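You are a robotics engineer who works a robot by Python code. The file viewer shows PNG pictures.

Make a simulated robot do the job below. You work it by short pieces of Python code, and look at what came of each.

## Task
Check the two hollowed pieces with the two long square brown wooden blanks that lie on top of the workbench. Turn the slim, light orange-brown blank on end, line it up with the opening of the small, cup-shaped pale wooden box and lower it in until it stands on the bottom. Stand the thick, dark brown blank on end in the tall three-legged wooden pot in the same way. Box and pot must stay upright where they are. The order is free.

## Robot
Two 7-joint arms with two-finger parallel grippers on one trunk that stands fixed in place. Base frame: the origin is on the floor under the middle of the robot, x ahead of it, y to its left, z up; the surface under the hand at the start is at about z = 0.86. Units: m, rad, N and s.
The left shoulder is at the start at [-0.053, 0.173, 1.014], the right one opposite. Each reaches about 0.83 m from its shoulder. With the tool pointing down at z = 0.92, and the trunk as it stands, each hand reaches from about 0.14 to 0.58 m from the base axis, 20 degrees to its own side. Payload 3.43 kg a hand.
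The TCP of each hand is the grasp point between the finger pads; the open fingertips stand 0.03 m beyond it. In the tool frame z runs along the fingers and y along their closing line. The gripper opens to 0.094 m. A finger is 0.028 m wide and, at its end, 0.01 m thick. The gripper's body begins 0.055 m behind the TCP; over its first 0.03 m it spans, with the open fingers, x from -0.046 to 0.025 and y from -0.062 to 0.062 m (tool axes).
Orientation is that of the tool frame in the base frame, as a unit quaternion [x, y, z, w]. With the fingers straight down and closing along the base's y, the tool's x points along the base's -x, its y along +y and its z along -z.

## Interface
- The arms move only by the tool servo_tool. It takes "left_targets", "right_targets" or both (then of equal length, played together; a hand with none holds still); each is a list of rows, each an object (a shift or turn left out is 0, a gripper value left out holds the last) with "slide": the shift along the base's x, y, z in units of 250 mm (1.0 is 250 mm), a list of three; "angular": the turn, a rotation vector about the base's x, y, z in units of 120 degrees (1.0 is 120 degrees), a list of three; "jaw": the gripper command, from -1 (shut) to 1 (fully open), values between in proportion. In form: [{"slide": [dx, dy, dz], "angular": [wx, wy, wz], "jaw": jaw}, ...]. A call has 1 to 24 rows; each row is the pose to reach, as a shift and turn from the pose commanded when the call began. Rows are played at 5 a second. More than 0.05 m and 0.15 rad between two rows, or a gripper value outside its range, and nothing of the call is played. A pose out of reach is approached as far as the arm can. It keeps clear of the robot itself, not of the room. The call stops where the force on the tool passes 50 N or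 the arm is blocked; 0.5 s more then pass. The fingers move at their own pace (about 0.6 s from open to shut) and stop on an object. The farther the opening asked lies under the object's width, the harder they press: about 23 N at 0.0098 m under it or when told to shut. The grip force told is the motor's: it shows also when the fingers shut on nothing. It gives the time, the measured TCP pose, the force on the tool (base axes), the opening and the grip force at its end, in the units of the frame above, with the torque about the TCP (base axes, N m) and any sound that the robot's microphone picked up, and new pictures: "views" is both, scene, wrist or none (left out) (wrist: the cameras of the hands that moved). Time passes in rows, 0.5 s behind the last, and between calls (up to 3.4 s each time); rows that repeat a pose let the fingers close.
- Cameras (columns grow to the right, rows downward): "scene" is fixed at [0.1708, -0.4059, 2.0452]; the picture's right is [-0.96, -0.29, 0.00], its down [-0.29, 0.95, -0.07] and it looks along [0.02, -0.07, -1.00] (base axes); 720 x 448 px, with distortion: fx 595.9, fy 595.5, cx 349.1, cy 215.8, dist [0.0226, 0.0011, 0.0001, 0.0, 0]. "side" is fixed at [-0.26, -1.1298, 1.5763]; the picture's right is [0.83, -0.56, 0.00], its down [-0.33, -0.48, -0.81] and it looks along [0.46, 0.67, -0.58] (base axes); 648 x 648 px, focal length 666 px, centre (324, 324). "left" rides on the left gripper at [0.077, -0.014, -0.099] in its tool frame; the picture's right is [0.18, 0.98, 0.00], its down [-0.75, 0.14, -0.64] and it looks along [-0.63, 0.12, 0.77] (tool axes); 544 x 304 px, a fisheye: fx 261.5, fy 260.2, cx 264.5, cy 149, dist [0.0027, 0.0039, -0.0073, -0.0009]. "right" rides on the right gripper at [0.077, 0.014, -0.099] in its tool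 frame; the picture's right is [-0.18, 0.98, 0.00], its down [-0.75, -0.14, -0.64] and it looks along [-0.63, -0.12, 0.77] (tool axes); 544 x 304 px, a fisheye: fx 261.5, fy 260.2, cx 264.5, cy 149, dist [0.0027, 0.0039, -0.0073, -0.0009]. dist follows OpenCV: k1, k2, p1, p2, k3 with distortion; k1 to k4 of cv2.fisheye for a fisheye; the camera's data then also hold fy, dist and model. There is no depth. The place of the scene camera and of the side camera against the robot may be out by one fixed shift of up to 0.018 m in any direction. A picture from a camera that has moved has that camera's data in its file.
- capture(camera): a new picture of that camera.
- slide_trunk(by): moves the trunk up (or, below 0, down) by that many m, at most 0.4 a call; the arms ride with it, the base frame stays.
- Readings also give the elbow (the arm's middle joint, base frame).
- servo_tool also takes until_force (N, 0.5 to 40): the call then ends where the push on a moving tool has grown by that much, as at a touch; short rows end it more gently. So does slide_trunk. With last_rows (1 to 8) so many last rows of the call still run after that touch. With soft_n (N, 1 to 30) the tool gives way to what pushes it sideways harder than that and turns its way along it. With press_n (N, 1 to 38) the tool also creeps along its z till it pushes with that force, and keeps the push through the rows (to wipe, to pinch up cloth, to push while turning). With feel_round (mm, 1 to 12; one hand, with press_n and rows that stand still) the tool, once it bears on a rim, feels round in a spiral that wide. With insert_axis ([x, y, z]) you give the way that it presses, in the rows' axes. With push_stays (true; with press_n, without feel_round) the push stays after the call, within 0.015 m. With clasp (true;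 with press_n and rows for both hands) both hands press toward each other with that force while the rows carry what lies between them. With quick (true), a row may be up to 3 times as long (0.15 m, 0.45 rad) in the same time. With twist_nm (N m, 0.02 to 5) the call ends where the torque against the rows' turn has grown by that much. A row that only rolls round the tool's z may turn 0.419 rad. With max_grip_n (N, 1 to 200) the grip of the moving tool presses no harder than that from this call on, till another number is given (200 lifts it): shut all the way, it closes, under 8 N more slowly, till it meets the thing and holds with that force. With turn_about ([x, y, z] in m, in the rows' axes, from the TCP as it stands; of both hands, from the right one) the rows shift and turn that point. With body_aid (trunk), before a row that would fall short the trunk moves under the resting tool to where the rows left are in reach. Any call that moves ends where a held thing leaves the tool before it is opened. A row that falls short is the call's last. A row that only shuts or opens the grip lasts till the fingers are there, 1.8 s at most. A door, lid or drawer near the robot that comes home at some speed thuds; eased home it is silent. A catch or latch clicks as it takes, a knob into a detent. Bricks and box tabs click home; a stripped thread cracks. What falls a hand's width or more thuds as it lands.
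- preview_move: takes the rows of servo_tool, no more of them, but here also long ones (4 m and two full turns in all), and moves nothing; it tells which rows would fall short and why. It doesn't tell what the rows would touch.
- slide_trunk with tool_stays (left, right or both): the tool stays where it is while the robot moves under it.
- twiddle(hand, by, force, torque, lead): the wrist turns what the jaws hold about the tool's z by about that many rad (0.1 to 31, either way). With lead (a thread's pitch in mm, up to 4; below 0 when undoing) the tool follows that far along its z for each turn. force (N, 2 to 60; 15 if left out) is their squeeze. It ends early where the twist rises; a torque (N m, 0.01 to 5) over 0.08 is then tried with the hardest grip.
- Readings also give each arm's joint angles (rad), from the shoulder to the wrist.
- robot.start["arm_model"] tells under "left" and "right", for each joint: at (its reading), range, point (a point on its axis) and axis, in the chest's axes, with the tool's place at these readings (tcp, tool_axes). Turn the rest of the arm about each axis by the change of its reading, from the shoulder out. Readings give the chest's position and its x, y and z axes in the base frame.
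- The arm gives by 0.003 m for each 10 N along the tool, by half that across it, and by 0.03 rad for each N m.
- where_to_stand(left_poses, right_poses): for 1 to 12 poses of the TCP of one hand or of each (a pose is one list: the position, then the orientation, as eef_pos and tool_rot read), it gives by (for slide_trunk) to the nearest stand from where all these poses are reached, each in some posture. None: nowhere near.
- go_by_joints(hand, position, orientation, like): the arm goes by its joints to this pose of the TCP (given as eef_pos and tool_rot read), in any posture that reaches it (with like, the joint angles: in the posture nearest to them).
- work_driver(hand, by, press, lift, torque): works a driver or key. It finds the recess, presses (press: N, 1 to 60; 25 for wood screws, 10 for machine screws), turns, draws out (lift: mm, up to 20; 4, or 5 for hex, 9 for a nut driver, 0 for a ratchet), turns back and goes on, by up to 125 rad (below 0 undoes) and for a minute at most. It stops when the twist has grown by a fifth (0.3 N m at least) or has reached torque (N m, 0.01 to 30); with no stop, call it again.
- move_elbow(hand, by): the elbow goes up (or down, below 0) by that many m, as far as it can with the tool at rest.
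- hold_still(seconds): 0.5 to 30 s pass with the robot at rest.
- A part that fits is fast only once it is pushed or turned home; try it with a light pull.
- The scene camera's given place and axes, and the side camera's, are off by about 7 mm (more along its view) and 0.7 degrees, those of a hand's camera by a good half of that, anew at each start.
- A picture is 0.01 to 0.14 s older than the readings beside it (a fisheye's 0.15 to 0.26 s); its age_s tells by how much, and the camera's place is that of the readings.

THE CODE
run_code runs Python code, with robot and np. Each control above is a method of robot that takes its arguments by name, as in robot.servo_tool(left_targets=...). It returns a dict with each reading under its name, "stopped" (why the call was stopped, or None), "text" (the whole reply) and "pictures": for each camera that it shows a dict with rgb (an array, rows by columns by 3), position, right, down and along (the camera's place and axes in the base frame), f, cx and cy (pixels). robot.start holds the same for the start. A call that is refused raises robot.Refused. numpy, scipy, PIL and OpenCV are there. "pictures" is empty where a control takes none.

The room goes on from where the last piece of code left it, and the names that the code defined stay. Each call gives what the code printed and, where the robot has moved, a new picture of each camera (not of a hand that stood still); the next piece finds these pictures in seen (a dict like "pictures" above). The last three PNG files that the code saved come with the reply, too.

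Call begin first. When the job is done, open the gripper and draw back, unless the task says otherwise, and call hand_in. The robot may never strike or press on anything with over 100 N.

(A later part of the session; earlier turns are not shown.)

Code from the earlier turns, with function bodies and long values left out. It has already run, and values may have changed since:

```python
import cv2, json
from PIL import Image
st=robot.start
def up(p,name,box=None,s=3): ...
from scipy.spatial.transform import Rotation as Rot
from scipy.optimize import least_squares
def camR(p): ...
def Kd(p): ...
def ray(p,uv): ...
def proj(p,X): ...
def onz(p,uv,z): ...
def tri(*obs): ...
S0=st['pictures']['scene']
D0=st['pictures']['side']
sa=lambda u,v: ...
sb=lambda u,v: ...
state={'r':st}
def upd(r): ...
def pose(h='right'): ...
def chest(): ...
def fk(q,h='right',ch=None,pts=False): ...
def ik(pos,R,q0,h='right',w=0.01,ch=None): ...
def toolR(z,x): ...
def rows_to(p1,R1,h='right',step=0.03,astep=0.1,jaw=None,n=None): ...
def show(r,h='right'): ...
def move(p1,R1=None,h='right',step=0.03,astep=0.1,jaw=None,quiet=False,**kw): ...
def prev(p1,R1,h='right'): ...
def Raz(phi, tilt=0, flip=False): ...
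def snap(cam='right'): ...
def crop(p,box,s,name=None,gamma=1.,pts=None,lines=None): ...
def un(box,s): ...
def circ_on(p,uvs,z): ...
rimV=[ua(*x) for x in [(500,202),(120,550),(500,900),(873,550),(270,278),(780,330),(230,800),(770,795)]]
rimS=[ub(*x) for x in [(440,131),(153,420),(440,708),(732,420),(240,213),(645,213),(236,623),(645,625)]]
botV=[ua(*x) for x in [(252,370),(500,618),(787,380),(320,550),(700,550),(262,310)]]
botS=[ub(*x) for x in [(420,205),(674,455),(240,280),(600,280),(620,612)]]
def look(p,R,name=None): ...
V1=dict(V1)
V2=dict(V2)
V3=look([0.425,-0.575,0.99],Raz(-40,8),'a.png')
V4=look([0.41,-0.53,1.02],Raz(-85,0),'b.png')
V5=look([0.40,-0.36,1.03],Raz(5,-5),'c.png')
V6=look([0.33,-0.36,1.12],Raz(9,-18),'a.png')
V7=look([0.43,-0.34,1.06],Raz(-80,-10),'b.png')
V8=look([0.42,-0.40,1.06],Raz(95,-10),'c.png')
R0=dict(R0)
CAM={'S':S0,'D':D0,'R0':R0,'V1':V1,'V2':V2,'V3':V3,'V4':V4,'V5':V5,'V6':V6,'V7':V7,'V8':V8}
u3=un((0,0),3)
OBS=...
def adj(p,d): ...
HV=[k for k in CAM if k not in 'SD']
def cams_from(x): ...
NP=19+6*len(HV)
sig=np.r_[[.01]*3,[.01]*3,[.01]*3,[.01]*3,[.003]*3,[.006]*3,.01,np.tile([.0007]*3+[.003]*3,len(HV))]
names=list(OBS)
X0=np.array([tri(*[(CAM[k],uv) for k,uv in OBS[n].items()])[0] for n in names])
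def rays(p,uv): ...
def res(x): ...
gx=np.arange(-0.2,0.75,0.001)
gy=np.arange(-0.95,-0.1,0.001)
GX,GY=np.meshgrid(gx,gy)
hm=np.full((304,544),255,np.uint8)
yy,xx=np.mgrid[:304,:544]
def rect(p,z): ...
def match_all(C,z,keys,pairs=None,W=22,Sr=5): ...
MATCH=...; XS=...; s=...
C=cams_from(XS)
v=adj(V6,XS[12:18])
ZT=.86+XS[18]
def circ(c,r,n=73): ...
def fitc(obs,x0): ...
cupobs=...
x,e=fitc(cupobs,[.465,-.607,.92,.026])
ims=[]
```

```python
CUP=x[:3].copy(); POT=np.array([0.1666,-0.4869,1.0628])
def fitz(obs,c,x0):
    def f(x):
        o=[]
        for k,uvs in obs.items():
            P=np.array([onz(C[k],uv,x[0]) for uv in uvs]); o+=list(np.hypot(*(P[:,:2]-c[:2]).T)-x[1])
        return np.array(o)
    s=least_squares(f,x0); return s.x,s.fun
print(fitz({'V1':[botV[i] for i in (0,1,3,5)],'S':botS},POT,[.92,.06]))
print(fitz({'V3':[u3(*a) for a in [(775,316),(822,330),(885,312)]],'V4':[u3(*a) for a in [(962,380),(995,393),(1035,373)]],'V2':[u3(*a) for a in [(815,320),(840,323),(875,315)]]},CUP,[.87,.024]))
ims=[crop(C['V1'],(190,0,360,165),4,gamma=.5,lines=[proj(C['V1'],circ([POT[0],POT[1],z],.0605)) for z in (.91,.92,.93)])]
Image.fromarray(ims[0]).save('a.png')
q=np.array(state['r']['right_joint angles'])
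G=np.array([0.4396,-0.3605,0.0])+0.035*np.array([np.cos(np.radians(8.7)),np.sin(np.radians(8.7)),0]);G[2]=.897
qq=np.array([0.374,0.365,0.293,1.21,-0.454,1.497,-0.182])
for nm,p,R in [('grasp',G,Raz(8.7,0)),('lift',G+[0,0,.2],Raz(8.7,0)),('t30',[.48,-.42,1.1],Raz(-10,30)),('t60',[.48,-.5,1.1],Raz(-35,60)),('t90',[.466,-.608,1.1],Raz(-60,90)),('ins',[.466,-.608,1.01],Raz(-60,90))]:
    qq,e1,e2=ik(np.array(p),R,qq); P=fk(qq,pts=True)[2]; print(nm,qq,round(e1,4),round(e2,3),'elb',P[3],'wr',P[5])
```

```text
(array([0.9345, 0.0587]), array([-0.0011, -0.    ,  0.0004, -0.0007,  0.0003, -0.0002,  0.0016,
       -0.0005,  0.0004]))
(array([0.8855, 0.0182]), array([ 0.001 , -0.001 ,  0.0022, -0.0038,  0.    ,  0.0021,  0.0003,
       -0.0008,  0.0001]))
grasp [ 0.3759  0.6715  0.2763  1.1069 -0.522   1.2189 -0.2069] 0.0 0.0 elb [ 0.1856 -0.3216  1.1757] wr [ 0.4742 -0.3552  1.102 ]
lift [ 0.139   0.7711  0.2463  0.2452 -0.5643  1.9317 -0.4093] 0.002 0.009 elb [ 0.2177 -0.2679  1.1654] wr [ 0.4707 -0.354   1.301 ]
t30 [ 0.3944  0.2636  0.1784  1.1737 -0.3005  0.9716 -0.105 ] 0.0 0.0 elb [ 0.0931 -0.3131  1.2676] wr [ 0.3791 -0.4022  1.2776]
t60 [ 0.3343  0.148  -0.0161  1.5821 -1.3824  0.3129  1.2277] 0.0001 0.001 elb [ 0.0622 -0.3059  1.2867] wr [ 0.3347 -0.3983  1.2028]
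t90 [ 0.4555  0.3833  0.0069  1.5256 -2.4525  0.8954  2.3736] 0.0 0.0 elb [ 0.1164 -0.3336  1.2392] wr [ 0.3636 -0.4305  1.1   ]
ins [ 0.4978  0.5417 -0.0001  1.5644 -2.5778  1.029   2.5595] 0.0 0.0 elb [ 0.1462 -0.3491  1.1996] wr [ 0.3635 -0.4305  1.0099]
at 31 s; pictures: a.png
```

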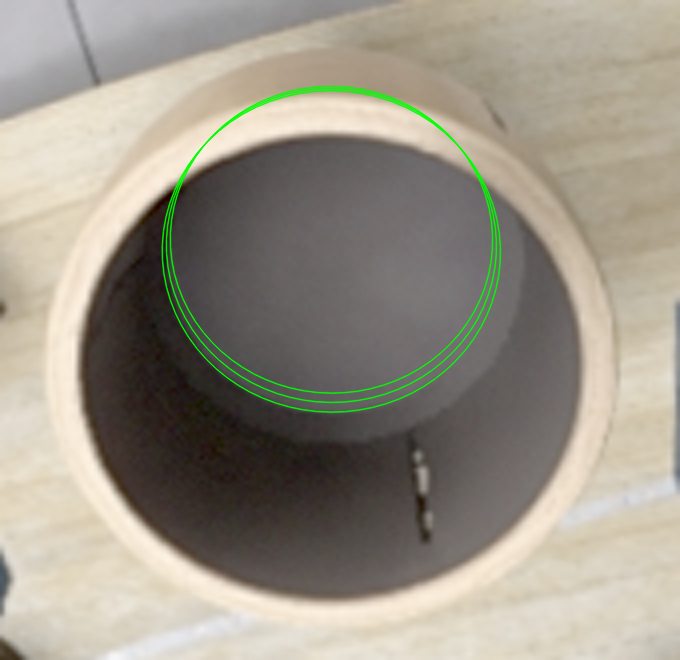

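```python
PT={n:P for n,P in zip(names,XS[NP:].reshape(-1,3))}
cmd={'right':pose()}
RES=[]
def go(p1,R1=None,h='right',step=0.03,astep=0.1,jaw=None,hold=0,quiet=False,**kw):
    if R1 is None: R1=cmd[h][1]
    p1=np.array(p1,float)
    while True:
        p0,R0_=cmd[h]; d=p1-p0; w=(R1*R0_.inv()).as_rotvec()
        n=max(1,int(np.ceil(max(np.linalg.norm(d)/step,np.linalg.norm(w)/astep)-1e-6)))
        m=min(n,24-hold); rows=[]
        for i in list(range(1,m+1))+([m]*hold if m==n else []):
            r={'slide':(d*i/n/0.25).tolist(),'angular':(w*i/n/np.radians(120)).tolist()}
            if jaw is not None: r['jaw']=jaw
            rows.append(r)
        r=upd(robot.servo_tool(**{h+'_targets':rows},**kw))
        if r['stopped']: cmd[h]=pose(h); break
        cmd[h]=(p0+d*m/n,Rot.from_rotvec(w*m/n)*R0_)
        if m==n: break
    pm,Rm=pose(h); e=np.r_[pm-cmd[h][0],(Rm*cmd[h][1].inv()).as_rotvec()]; RES.append(e)
    if not quiet or r['stopped']: show(r,h); print('   err',e)
    return r
def hcam():
    V=dict(snap()); V=adj(V,XS[12:18]); V['tp'],V['tR']=pose(); return V
def fcam(n): return adj(snap(n),XS[0:6] if n=='scene' else XS[6:12])
def boxlines(c,Rm,hs):
    c=np.array(c);L=[]
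    for ax in range(3):
        o=[i for i in range(3) if i!=ax]
        for s1 in(-1,1):
            for s2 in(-1,1):
                P=np.zeros((12,3));P[:,ax]=np.linspace(-1,1,12);P[:,o[0]]=s1;P[:,o[1]]=s2
                L.append(c+(P*hs)@Rm.T)
    return L
azS=8.7; uS=np.array([np.cos(np.radians(azS)),np.sin(np.radians(azS)),0])
cS=np.array([0.4396,-0.3605,ZT+.0167]); hS=np.array([.106,.0167,.0167]); RS=Rot.from_euler('z',azS,degrees=True)
G=cS+0.026*uS; G[2]=ZT+0.0326+0.004
go([0.43,-0.38,1.05],Raz(8.7,0),quiet=True)
go(G+[0,0,.06],Raz(azS,-15),hold=2)
V=hcam(); crop(V,(0,0,544,304),3,'a.png',lines=[proj(V,l) for l in boxlines(cS,RS.as_matrix(),hS)])
ims=[]
for k in ['V2','V3','V4','S']:
    c=proj(C[k],CUP)[0]; h=48 if k[0]=='V' else 24; b=(int(c[0])-h,int(c[1])-h,int(c[0])+h,int(c[1])+h)
    ims.append(crop(C[k],b,240//h,gamma=.7,pts=proj(C[k],circ([CUP[0],CUP[1],.869],.025,40))))
Image.fromarray(np.vstack([np.hstack(ims[:2]),np.hstack(ims[2:])])).save('b.png')
```

```text
stop None | p [ 0.4639 -0.3535  0.9565] q [-0.075  0.989 -0.008 -0.13 ] F [-0.7, 0.1, 0.1] T [0.01, -0.01, 0.01] w 0.0938 0.0
   j [0.227, 0.827, 0.197, 0.637, -0.548, 1.759, -0.298] elb [0.223, -0.2908, 1.1405] chest [-0.0831, 0.001, 1.0186]
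   err [-0.0014  0.0031 -0.0029  0.0037 -0.0001 -0.0009]
at 36 s; pictures: scene, right, side, a.png, b.png
```

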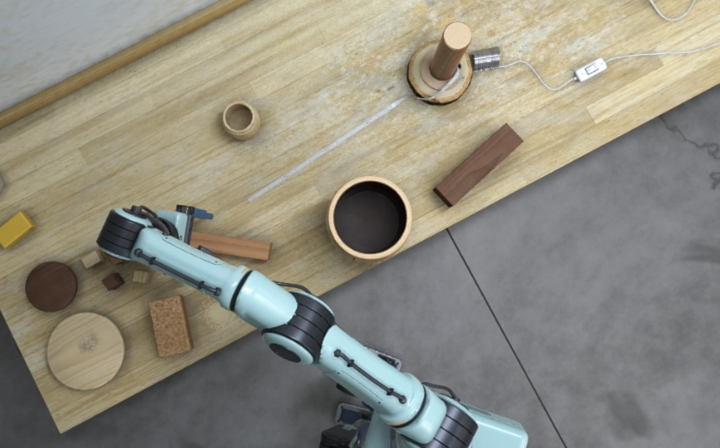

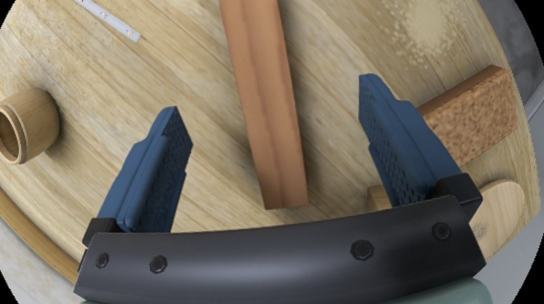

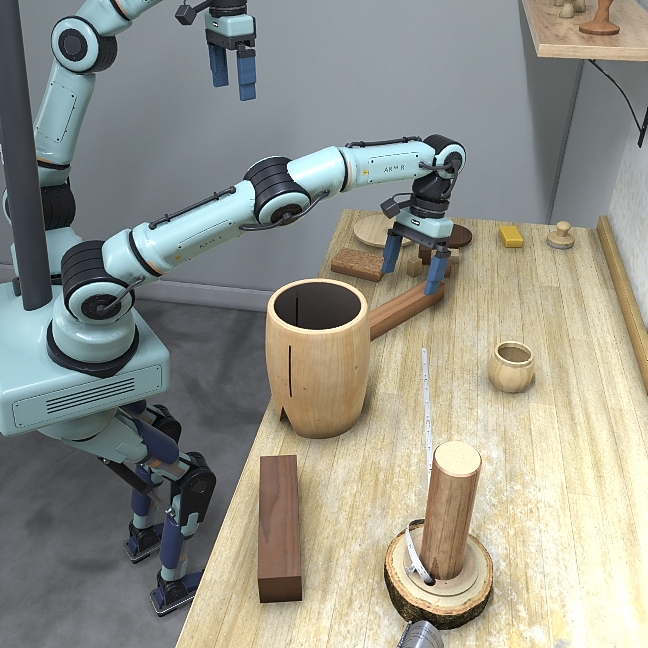

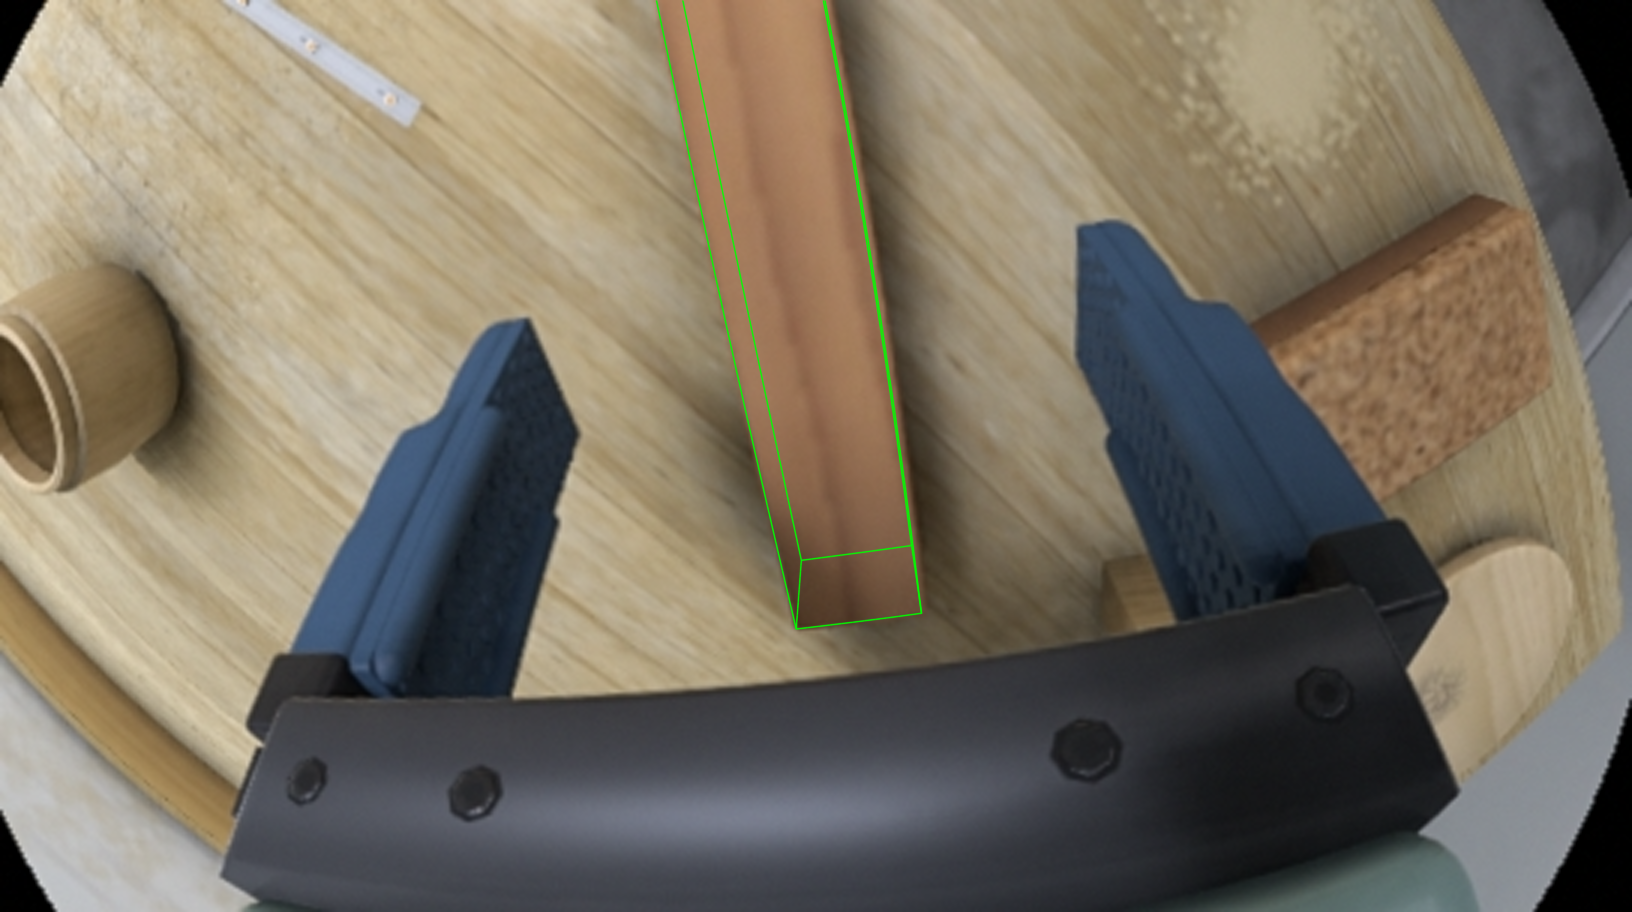

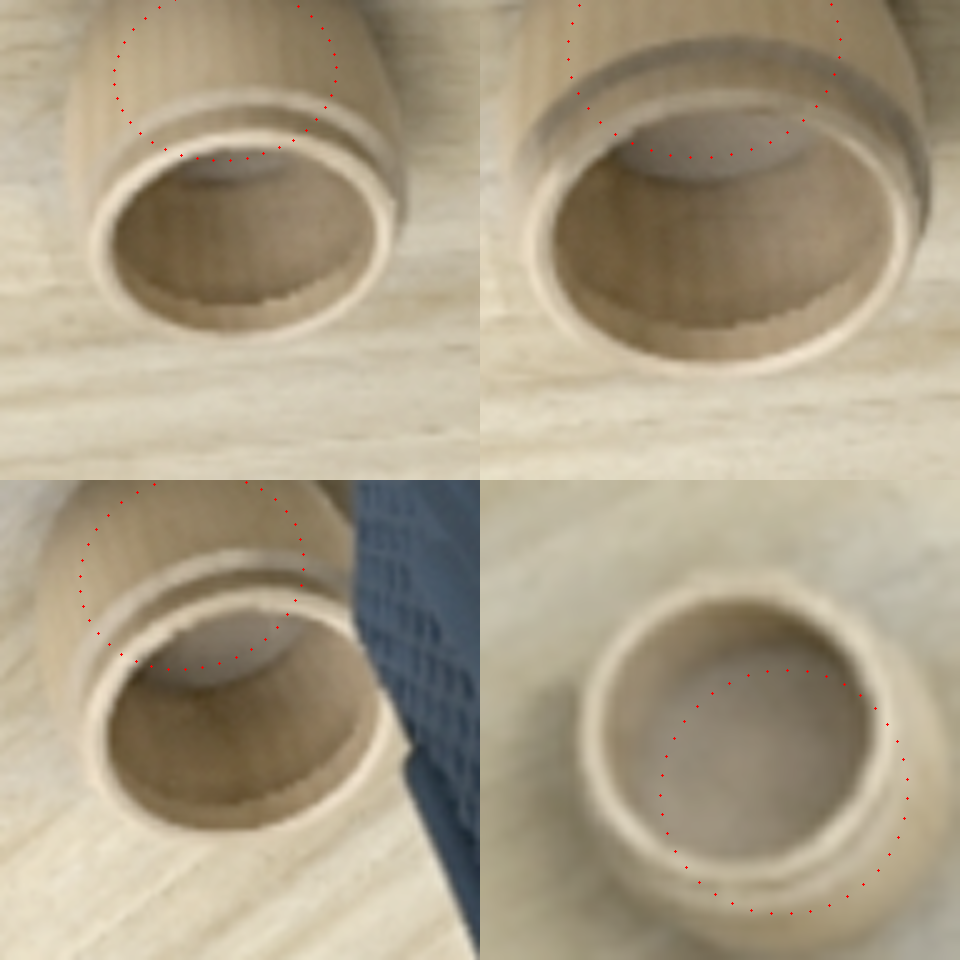

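```python
MNT_p=np.mean([CAM[k]['tR'].inv().apply(CAM[k]['position']-CAM[k]['tp']) for k in HV],0)
MNT_R=Rot.concatenate([CAM[k]['tR'].inv()*Rot.from_matrix(camR(CAM[k]).T) for k in HV]).mean()
print(MNT_p)
def tool_from_cam(V):
    # V is a calibrated hand view; undo the calibration, then the nominal mount
    Rn=camR(V); Rm=Rot.from_rotvec(XS[15:18]).as_matrix()@Rn; p=V['position']-Rm.T@XS[12:15]
    Rt=Rot.from_matrix(Rm.T)*MNT_R.inv(); return p-Rt.apply(MNT_p),Rt
def localize(V,refs=('S','V5','V6','V4','V2','V7','V8')):
    for it in range(2):
        CC={k:C[k] for k in refs};CC['N']=V
        M=match_all(CC,ZT,list(CC),pairs=lambda a,b:b=='N')
        def f(d):
            W=adj(V,d);r=[d/np.array([.002]*3+[.005]*3)]
            for a,b,ra,rb,sg in M:
                va=ra@camR(C[a]);vb=rb@camR(W)
                Pa=C[a]['position']+va*((ZT-C[a]['position'][2])/va[:,2:]);Pb=W['position']+vb*((ZT-W['position'][2])/vb[:,2:])
                r.append(((Pa-Pb)[:,:2]/0.0004).ravel())
            return np.concatenate(r)
        s=least_squares(f,np.zeros(6),loss='soft_l1',x_scale=.003); V=adj(V,s.x)
    print('loc n',sum(len(m[2]) for m in M)); return V
print('meas',V['tp'],'cam',tool_from_cam(V)[0],'loc',tool_from_cam(localize(V))[0],'cmd',cmd['right'][0])
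off=np.array([0.0008,-0.002,0.002])
go(G+off+[0,0,.015],step=.015,quiet=True)
go(G+off,step=.005,until_force=5)
V=hcam(); Vl=localize(V)
print('meas',V['tp'],'cam',tool_from_cam(V)[0],'loc',tool_from_cam(Vl)[0],'G',G)
crop(Vl,(0,0,544,304),3,'a.png',lines=[proj(Vl,l) for l in boxlines(cS,RS.as_matrix(),hS)])
```

```text
[ 0.0767  0.0139 -0.0987]
loc n 92
meas [ 0.4639 -0.3535  0.9565] cam [ 0.4626 -0.3537  0.9565] loc [ 0.4629 -0.3544  0.9567] cmd [ 0.4653 -0.3566  0.9594]
stop None | p [ 0.4655 -0.3568  0.9   ] q [-0.076  0.988 -0.008 -0.131] F [0.4, -0.2, -0.4] T [0.01, -0.02, 0.0] w 0.0938 0.0
   j [0.267, 0.867, 0.187, 0.737, -0.541, 1.621, -0.276] elb [0.224, -0.2958, 1.1268] chest [-0.0829, 0.001, 1.0186]
   err [-0.0006  0.0018 -0.0014  0.0038  0.0021  0.0012]
loc n 37
meas [ 0.4655 -0.3568  0.9   ] cam [ 0.4646 -0.3584  0.8989] loc [ 0.4647 -0.358   0.9017] G [ 0.4653 -0.3566  0.8994]
at 39 s; pictures: scene, right, side, a.png
```

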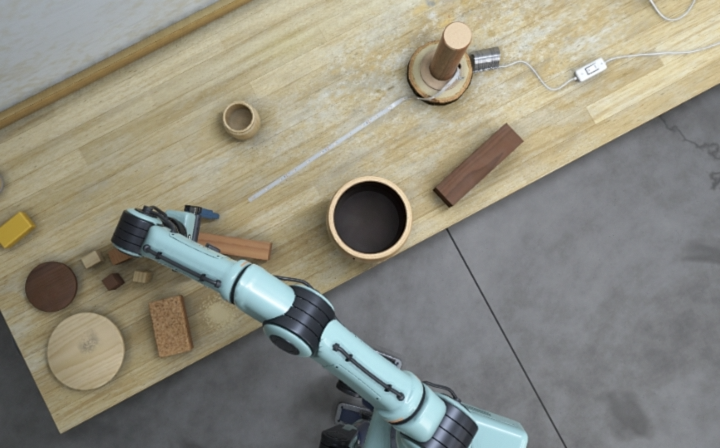

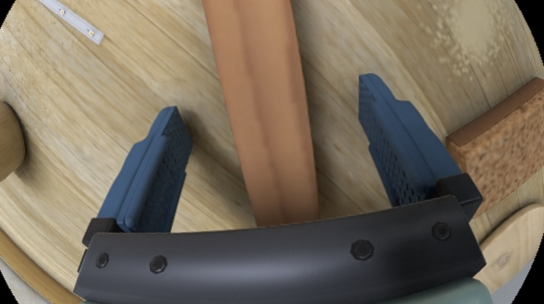

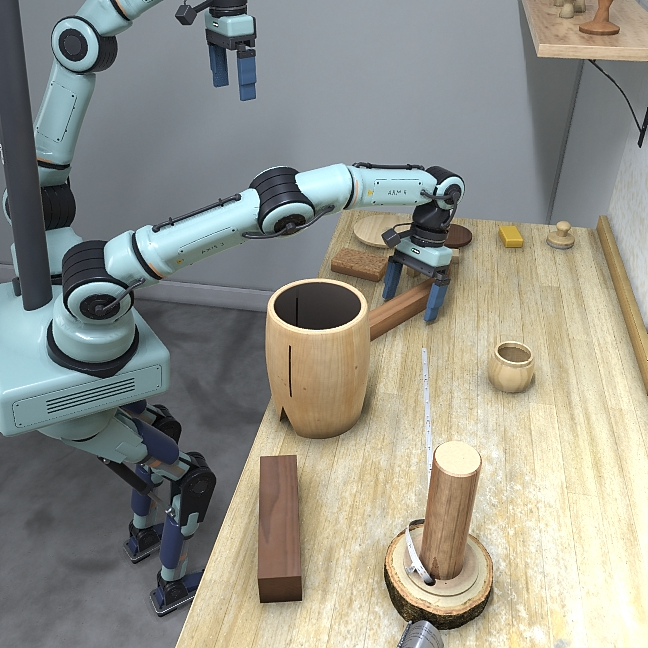

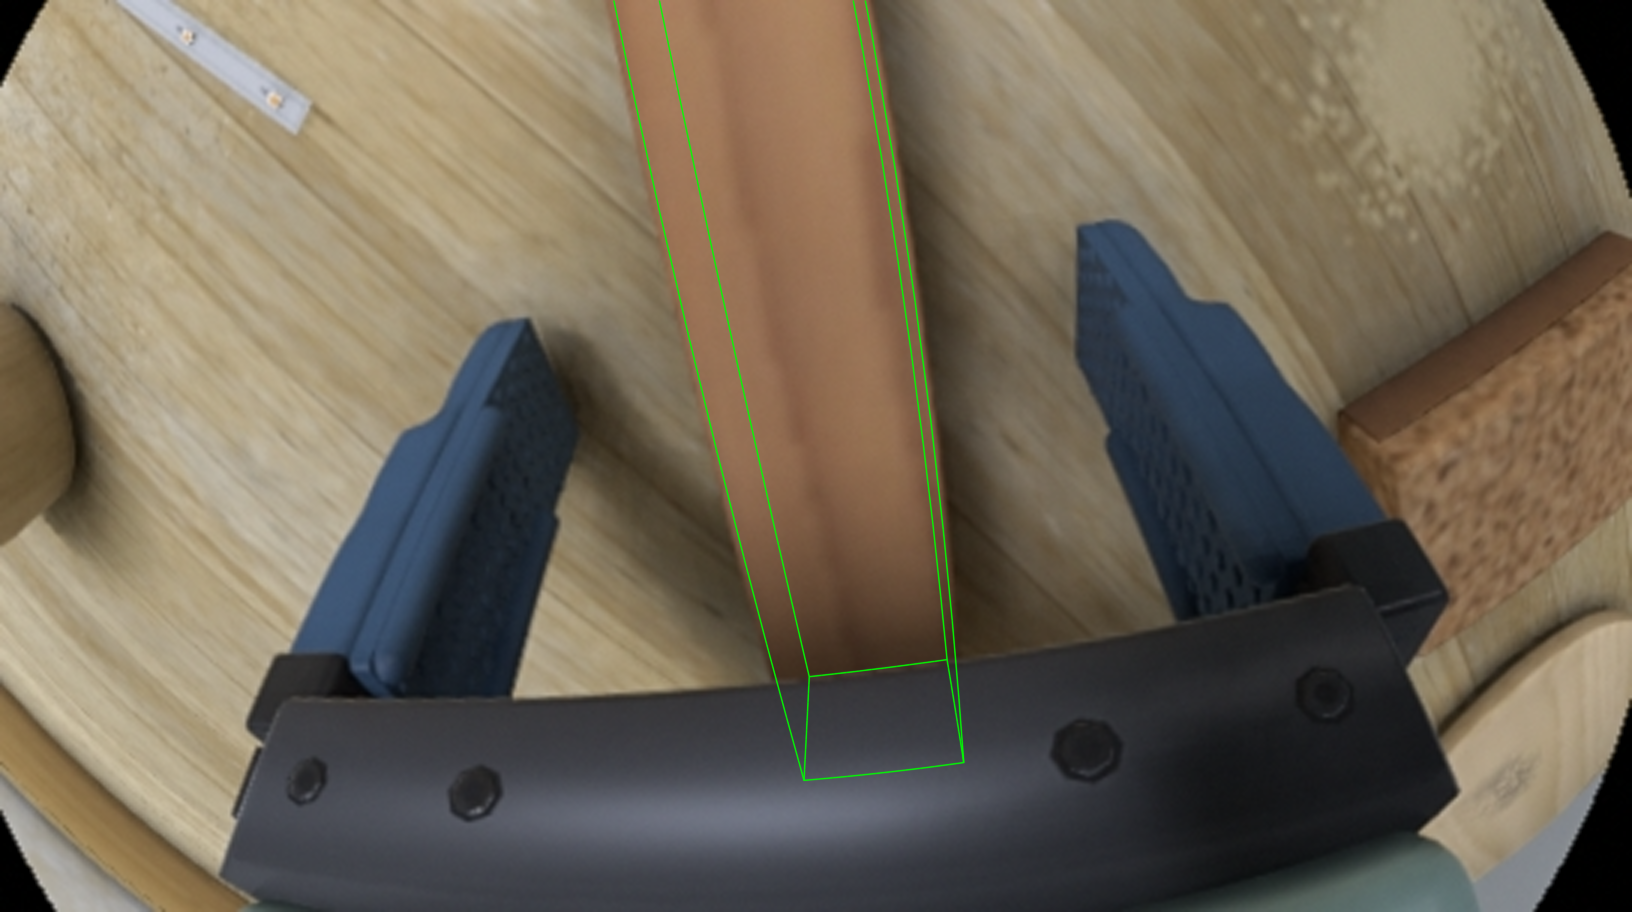

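```python
def jaws(vals,h='right',**kw):
    r=upd(robot.servo_tool(**{h+'_targets':[{'jaw':float(v)} for v in vals]},**kw)); show(r,h); return r
r0=upd(robot.hold_still(seconds=1.5)); show(r0)
jaws([.6,.3,.05,-.1,-.2,-.3,-.45,-1,-1,-1])
Vg=hcam(); Vgl=localize(Vg); gp,gR=pose()
print('meas',gp,'cam',tool_from_cam(Vg)[0],'loc',tool_from_cam(Vgl)[0])
go(cmd['right'][0]+[0,0,.04],step=.008)
r1=upd(robot.hold_still(seconds=1.5)); show(r1)
Vh=hcam()
a=np.hstack([Vg['rgb'][:,150:400],Vh['rgb'][:,150:400]]); Image.fromarray(cv2.resize(a,None,fx=3,fy=3,interpolation=cv2.INTER_CUBIC)).save('a.png')
```

```text
stop None | p [ 0.4656 -0.3568  0.9   ] q [-0.076  0.989 -0.008 -0.13 ] F [0.1, -0.2, -0.7] T [0.0, 0.01, 0.0] w 0.0938 0.0
   j [0.267, 0.867, 0.187, 0.737, -0.541, 1.62, -0.276] elb [0.224, -0.2958, 1.1268] chest [-0.0829, 0.001, 1.0186]
stop None | p [ 0.4656 -0.3568  0.9   ] q [-0.076  0.989 -0.008 -0.13 ] F [0.6, 0.4, 0.8] T [0.01, -0.01, 0.0] w 0.0387 22.4
   j [0.269, 0.867, 0.188, 0.735, -0.541, 1.621, -0.276] elb [0.2259, -0.2965, 1.1269] chest [-0.0829, 0.001, 1.0186]
loc n 36
meas [ 0.4656 -0.3568  0.9   ] cam [ 0.4647 -0.3585  0.8989] loc [ 0.4652 -0.3581  0.9008]
stop None | p [ 0.4658 -0.36    0.9381] q [-0.076  0.989 -0.008 -0.129] F [0.4, 0.4, -0.9] T [-0.01, -0.05, 0.05] w 0.0387 23.4
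   j [0.239, 0.852, 0.183, 0.637, -0.539, 1.726, -0.309] elb [0.2256, -0.2918, 1.1312] chest [-0.0828, 0.0009, 1.0186]
   err [-0.0003 -0.0014 -0.0033  0.0041 -0.0021  0.001 ]
stop None | p [ 0.4659 -0.3597  0.9379] q [-0.076  0.989 -0.008 -0.13 ] F [0.0, 0.1, -1.8] T [0.0, -0.05, 0.02] w 0.0387 22.8
   j [0.239, 0.853, 0.183, 0.637, -0.539, 1.726, -0.309] elb [0.2254, -0.2903, 1.1333] chest [-0.0828, 0.0009, 1.0186]
at 46 s; pictures: scene, right, side, a.png
```

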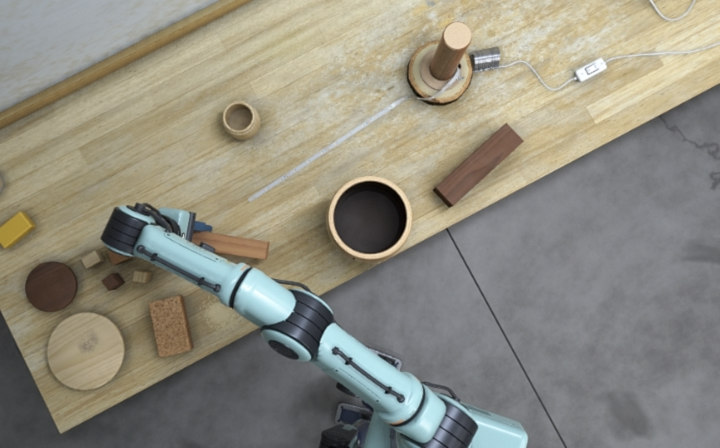

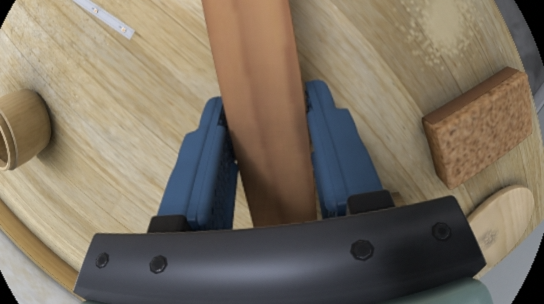

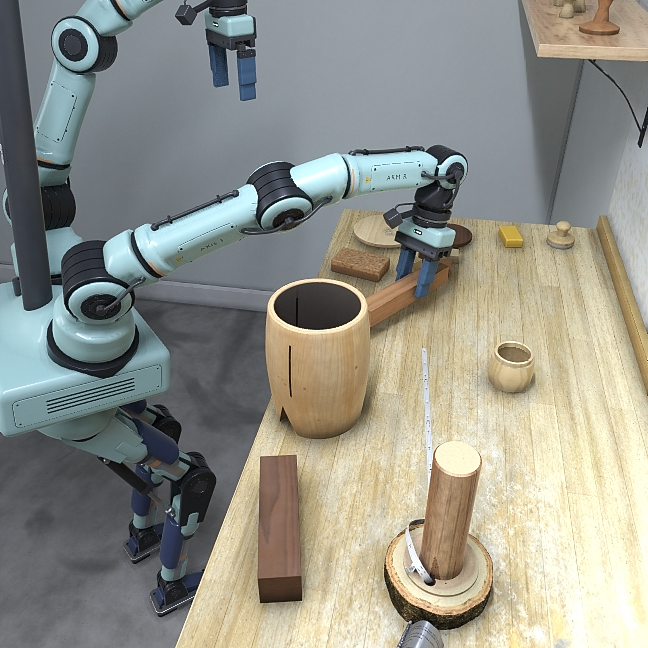

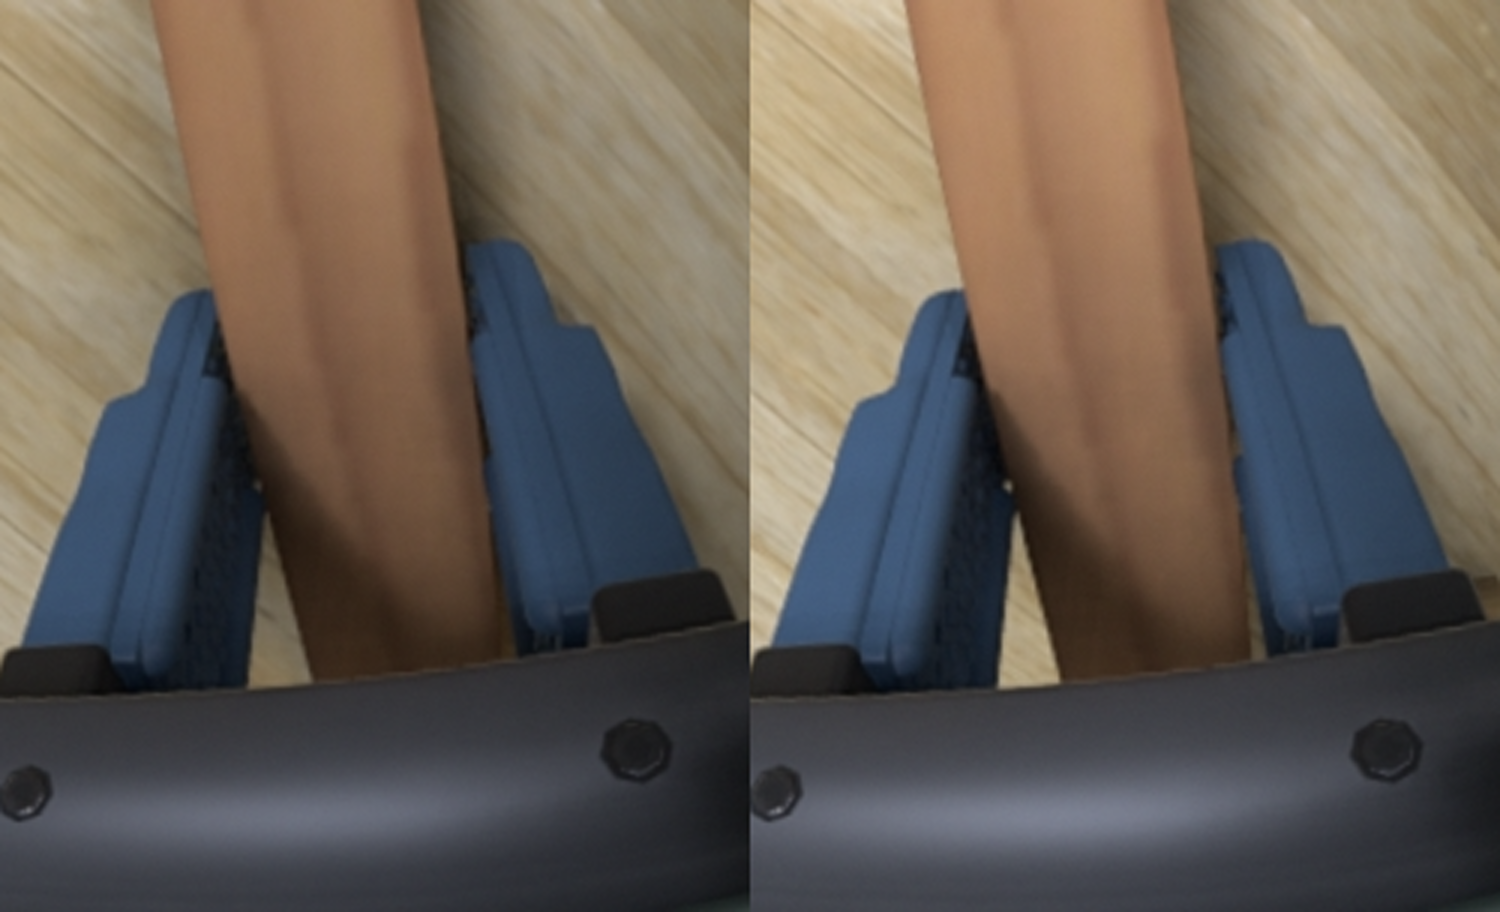

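```python
def segdist_pot(a,b):
    t=np.linspace(0,1,30)[:,None];P=a+(b-a)*t
    dr=np.maximum(np.hypot(*(P[:,:2]-POT[:2]).T)-0.078,0);dz=np.maximum(P[:,2]-POT[2],0); return np.hypot(dr,dz).min()
def simpath(W,q=None,p0=None,R0_=None):
    if q is None: q=np.array(state['r']['right_joint angles'])
    if p0 is None: p0,R0_=cmd['right']
    for p,R in W:
        p=np.array(p);w=(R*R0_.inv()).as_rotvec();mx=0;cl=1
        for t in np.linspace(0,1,9)[1:]:
            q2,e1,e2=ik(p0+(p-p0)*t,Rot.from_rotvec(w*t)*R0_,q);mx=max(mx,np.abs(q2-q).max());q=q2
            P=fk(q,pts=True)[2];cl=min(cl,segdist_pot(P[3],P[5]),segdist_pot(P[1],P[3]))
        print(q,'e',round(e1,4),round(e2,3),'dq',round(mx,2),'potcl',round(cl,3),'elb',P[3],'wr',P[5]);p0,R0_=p,R
    return q
def prevW(W,h='right'):
    p0,R0_=cmd[h]; rows=[];pa,Ra=p0,R0_;n=24//len(W)
    for p,R in W:
        p=np.array(p);w=(R*Ra.inv()).as_rotvec()
        for t in np.linspace(0,1,n+1)[1:]:
            rows.append({'slide':((pa+(p-pa)*t-p0)/.25).tolist(),'angular':((Rot.from_rotvec(w*t)*Ra*R0_.inv()).as_rotvec()/np.radians(120)).tolist()})
        pa,Ra=p,R
    print(robot.preview_move(**{h+'_targets':rows})['text'])
W=[([.46,-.37,1.02],Raz(5,0)),([.47,-.41,1.09],Raz(-25,25)),([.47,-.48,1.10],Raz(-60,50)),([.466,-.55,1.10],Raz(-72,75))]
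simpath(W+[([.461,-.592,1.07],Raz(-72,75)),([.461,-.592,1.0],Raz(-72,75)),([.44,-.52,1.03],Raz(-72,75))])
prevW(W+[([.461,-.592,1.07],Raz(-72,75)),([.461,-.592,1.0],Raz(-72,75))])
```

```text
[ 0.3061  0.552   0.2381  0.9063 -0.4532  1.5142 -0.2402] e 0.0 0.0 dq 0.05 potcl 0.147 elb [ 0.1668 -0.3092  1.2099] wr [ 0.46  -0.37   1.225]
[ 0.3112  0.2755  0.1632  1.1907 -0.4853  1.0645  0.2855] e 0.0 0.0 dq 0.08 potcl 0.176 elb [ 0.0996 -0.3054  1.268 ] wr [ 0.3915 -0.3734  1.2758]
[ 0.1143  0.2612 -0.0606  1.3798 -1.1895  0.8989  1.3269] e 0.0 0.0 dq 0.14 potcl 0.218 elb [ 0.0997 -0.2908  1.2751] wr [ 0.3915 -0.344   1.2317]
[ 0.0844  0.3819 -0.2246  1.4332 -1.7908  0.9755  1.9517] e 0.0 0.0 dq 0.08 potcl 0.179 elb [ 0.1317 -0.2902  1.2538] wr [ 0.4048 -0.3617  1.153 ]
[ 0.1732  0.4365 -0.2575  1.4016 -1.8377  0.8699  2.0232] e 0.0 0.0 dq 0.01 potcl 0.147 elb [ 0.142  -0.3032  1.2383] wr [ 0.3998 -0.4037  1.123 ]
[ 0.2057  0.5428 -0.2747  1.4583 -1.9593  0.8812  2.2431] e 0.0 0.0 dq 0.03 potcl 0.119 elb [ 0.1652 -0.3076  1.2129] wr [ 0.3998 -0.4037  1.053 ]
[ 0.0652  0.3946 -0.2375  1.6883 -1.9384  1.058   2.2493] e 0.0 0.0 dq 0.03 potcl 0.124 elb [ 0.1354 -0.2874  1.2522] wr [ 0.3788 -0.3317  1.083 ]
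every row is in reach
at 46 s; pictures: scene, side
```

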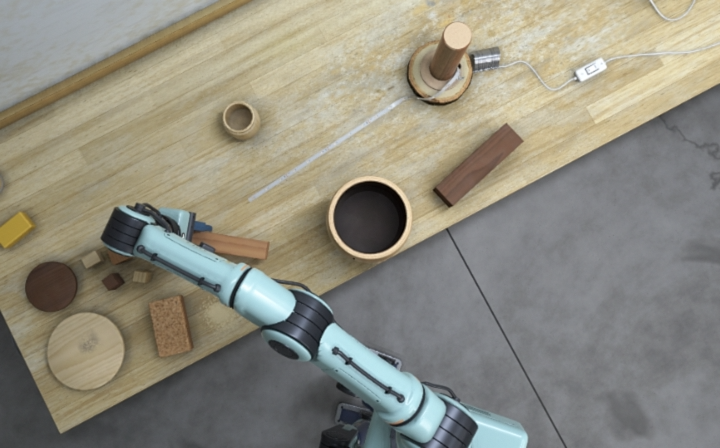

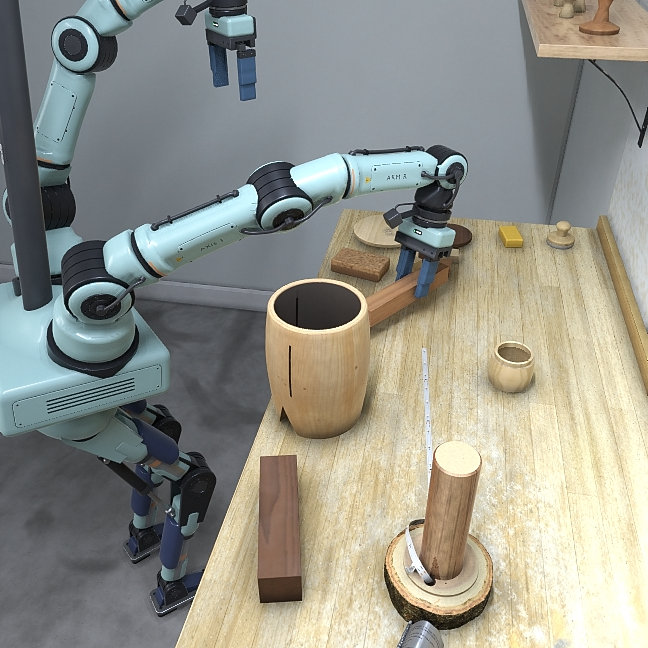

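```python
for p,R in W:
    r=go(p,R,step=.015,astep=.06)
    if r['stopped']: break
r1=upd(robot.hold_still(seconds=1)); show(r1)
# blank in the tool frame
gp=np.array([0.4652,-0.3575,0.9002]); 
BS={'c':gR.inv().apply(cS-gp),'R':gR.inv()*RS,'h':np.array([.106,.017,.017])}
BS['c'][1]=0; print(BS['c'],BS['R'].as_matrix())
def held(B,tp=None,tR=None):
    if tp is None: tp,tR=pose()
    return tp+tR.apply(B['c']),(tR*B['R']).as_matrix()
def overlay(c,Rm,h,extra=[],names=('a.png','b.png','c.png'),hand=True):
    Sv=fcam('scene');Dv=fcam('side');L=boxlines(c,Rm,h)+extra
    for v,n in ((Sv,names[0]),(Dv,names[1])):
        uv=np.vstack([proj(v,l) for l in L]);lo=np.maximum(uv.min(0)-15,0).astype(int);hi=(uv.max(0)+15).astype(int)
        s=int(900/max(hi-lo)); b=(lo[0],lo[1],hi[0],hi[1])
        a=np.hstack([crop(v,b,s),crop(v,b,s,lines=[proj(v,l) for l in L])]);Image.fromarray(a).save(n); print(n,b,s)
    V=None
    if hand:
        V=hcam(); crop(V,(0,0,544,304),3,names[2],lines=[proj(V,l) for l in L])
    return Sv,Dv,V
Sv,Dv,V=overlay(*held(BS),BS['h'],[circ(CUP,.0261)])
```

```text
stop None | p [ 0.461  -0.3713  1.0183] q [-0.044  0.999  0.001 -0.001] F [-0.5, 0.6, -2.3] T [-0.02, -0.03, 0.01] w 0.0387 22.0
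   j [0.333, 0.564, 0.298, 0.895, -0.489, 1.527, -0.229] elb [0.1702, -0.3119, 1.2044] chest [-0.0824, -0.0011, 1.0179]
   err [ 0.001  -0.0013 -0.0017  0.0019  0.0021  0.0008]
stop stopped in row 10 (right hand): the held thing left the tool; the commanded pose is now the measured one | p [ 0.4679 -0.3952  1.0625] q [ 0.119  0.983 -0.028  0.136] F [0.2, -1.5, -0.7] T [0.02, 0.02, -0.04] w 0.0 18.4
   j [0.36, 0.365, 0.255, 1.098, -0.463, 1.229, 0.086] elb [0.1177, -0.3113, 1.2465] chest [-0.0822, -0.0011, 1.0179]
   err [0. 0. 0. 0. 0. 0.]
stop None | p [ 0.4671 -0.3942  1.0626] q [ 0.118  0.983 -0.029  0.134] F [0.3, -0.1, -0.7] T [0.01, 0.05, 0.01] w 0.0 18.0
   j [0.356, 0.368, 0.253, 1.098, -0.466, 1.232, 0.087] elb [0.1233, -0.3146, 1.2496] chest [-0.0825, -0.001, 1.0179]
[0.0195 0.     0.0266] [[-0.9661 -0.002   0.2581]
 [-0.001   1.      0.0039]
 [-0.2581  0.0035 -0.9661]]
a.png (np.int64(115), np.int64(88), np.int64(266), np.int64(274)) 4
b.png (np.int64(353), np.int64(177), np.int64(545), np.int64(377)) 4
at 51 s; pictures: scene, right, side, a.png, b.png, c.png
```

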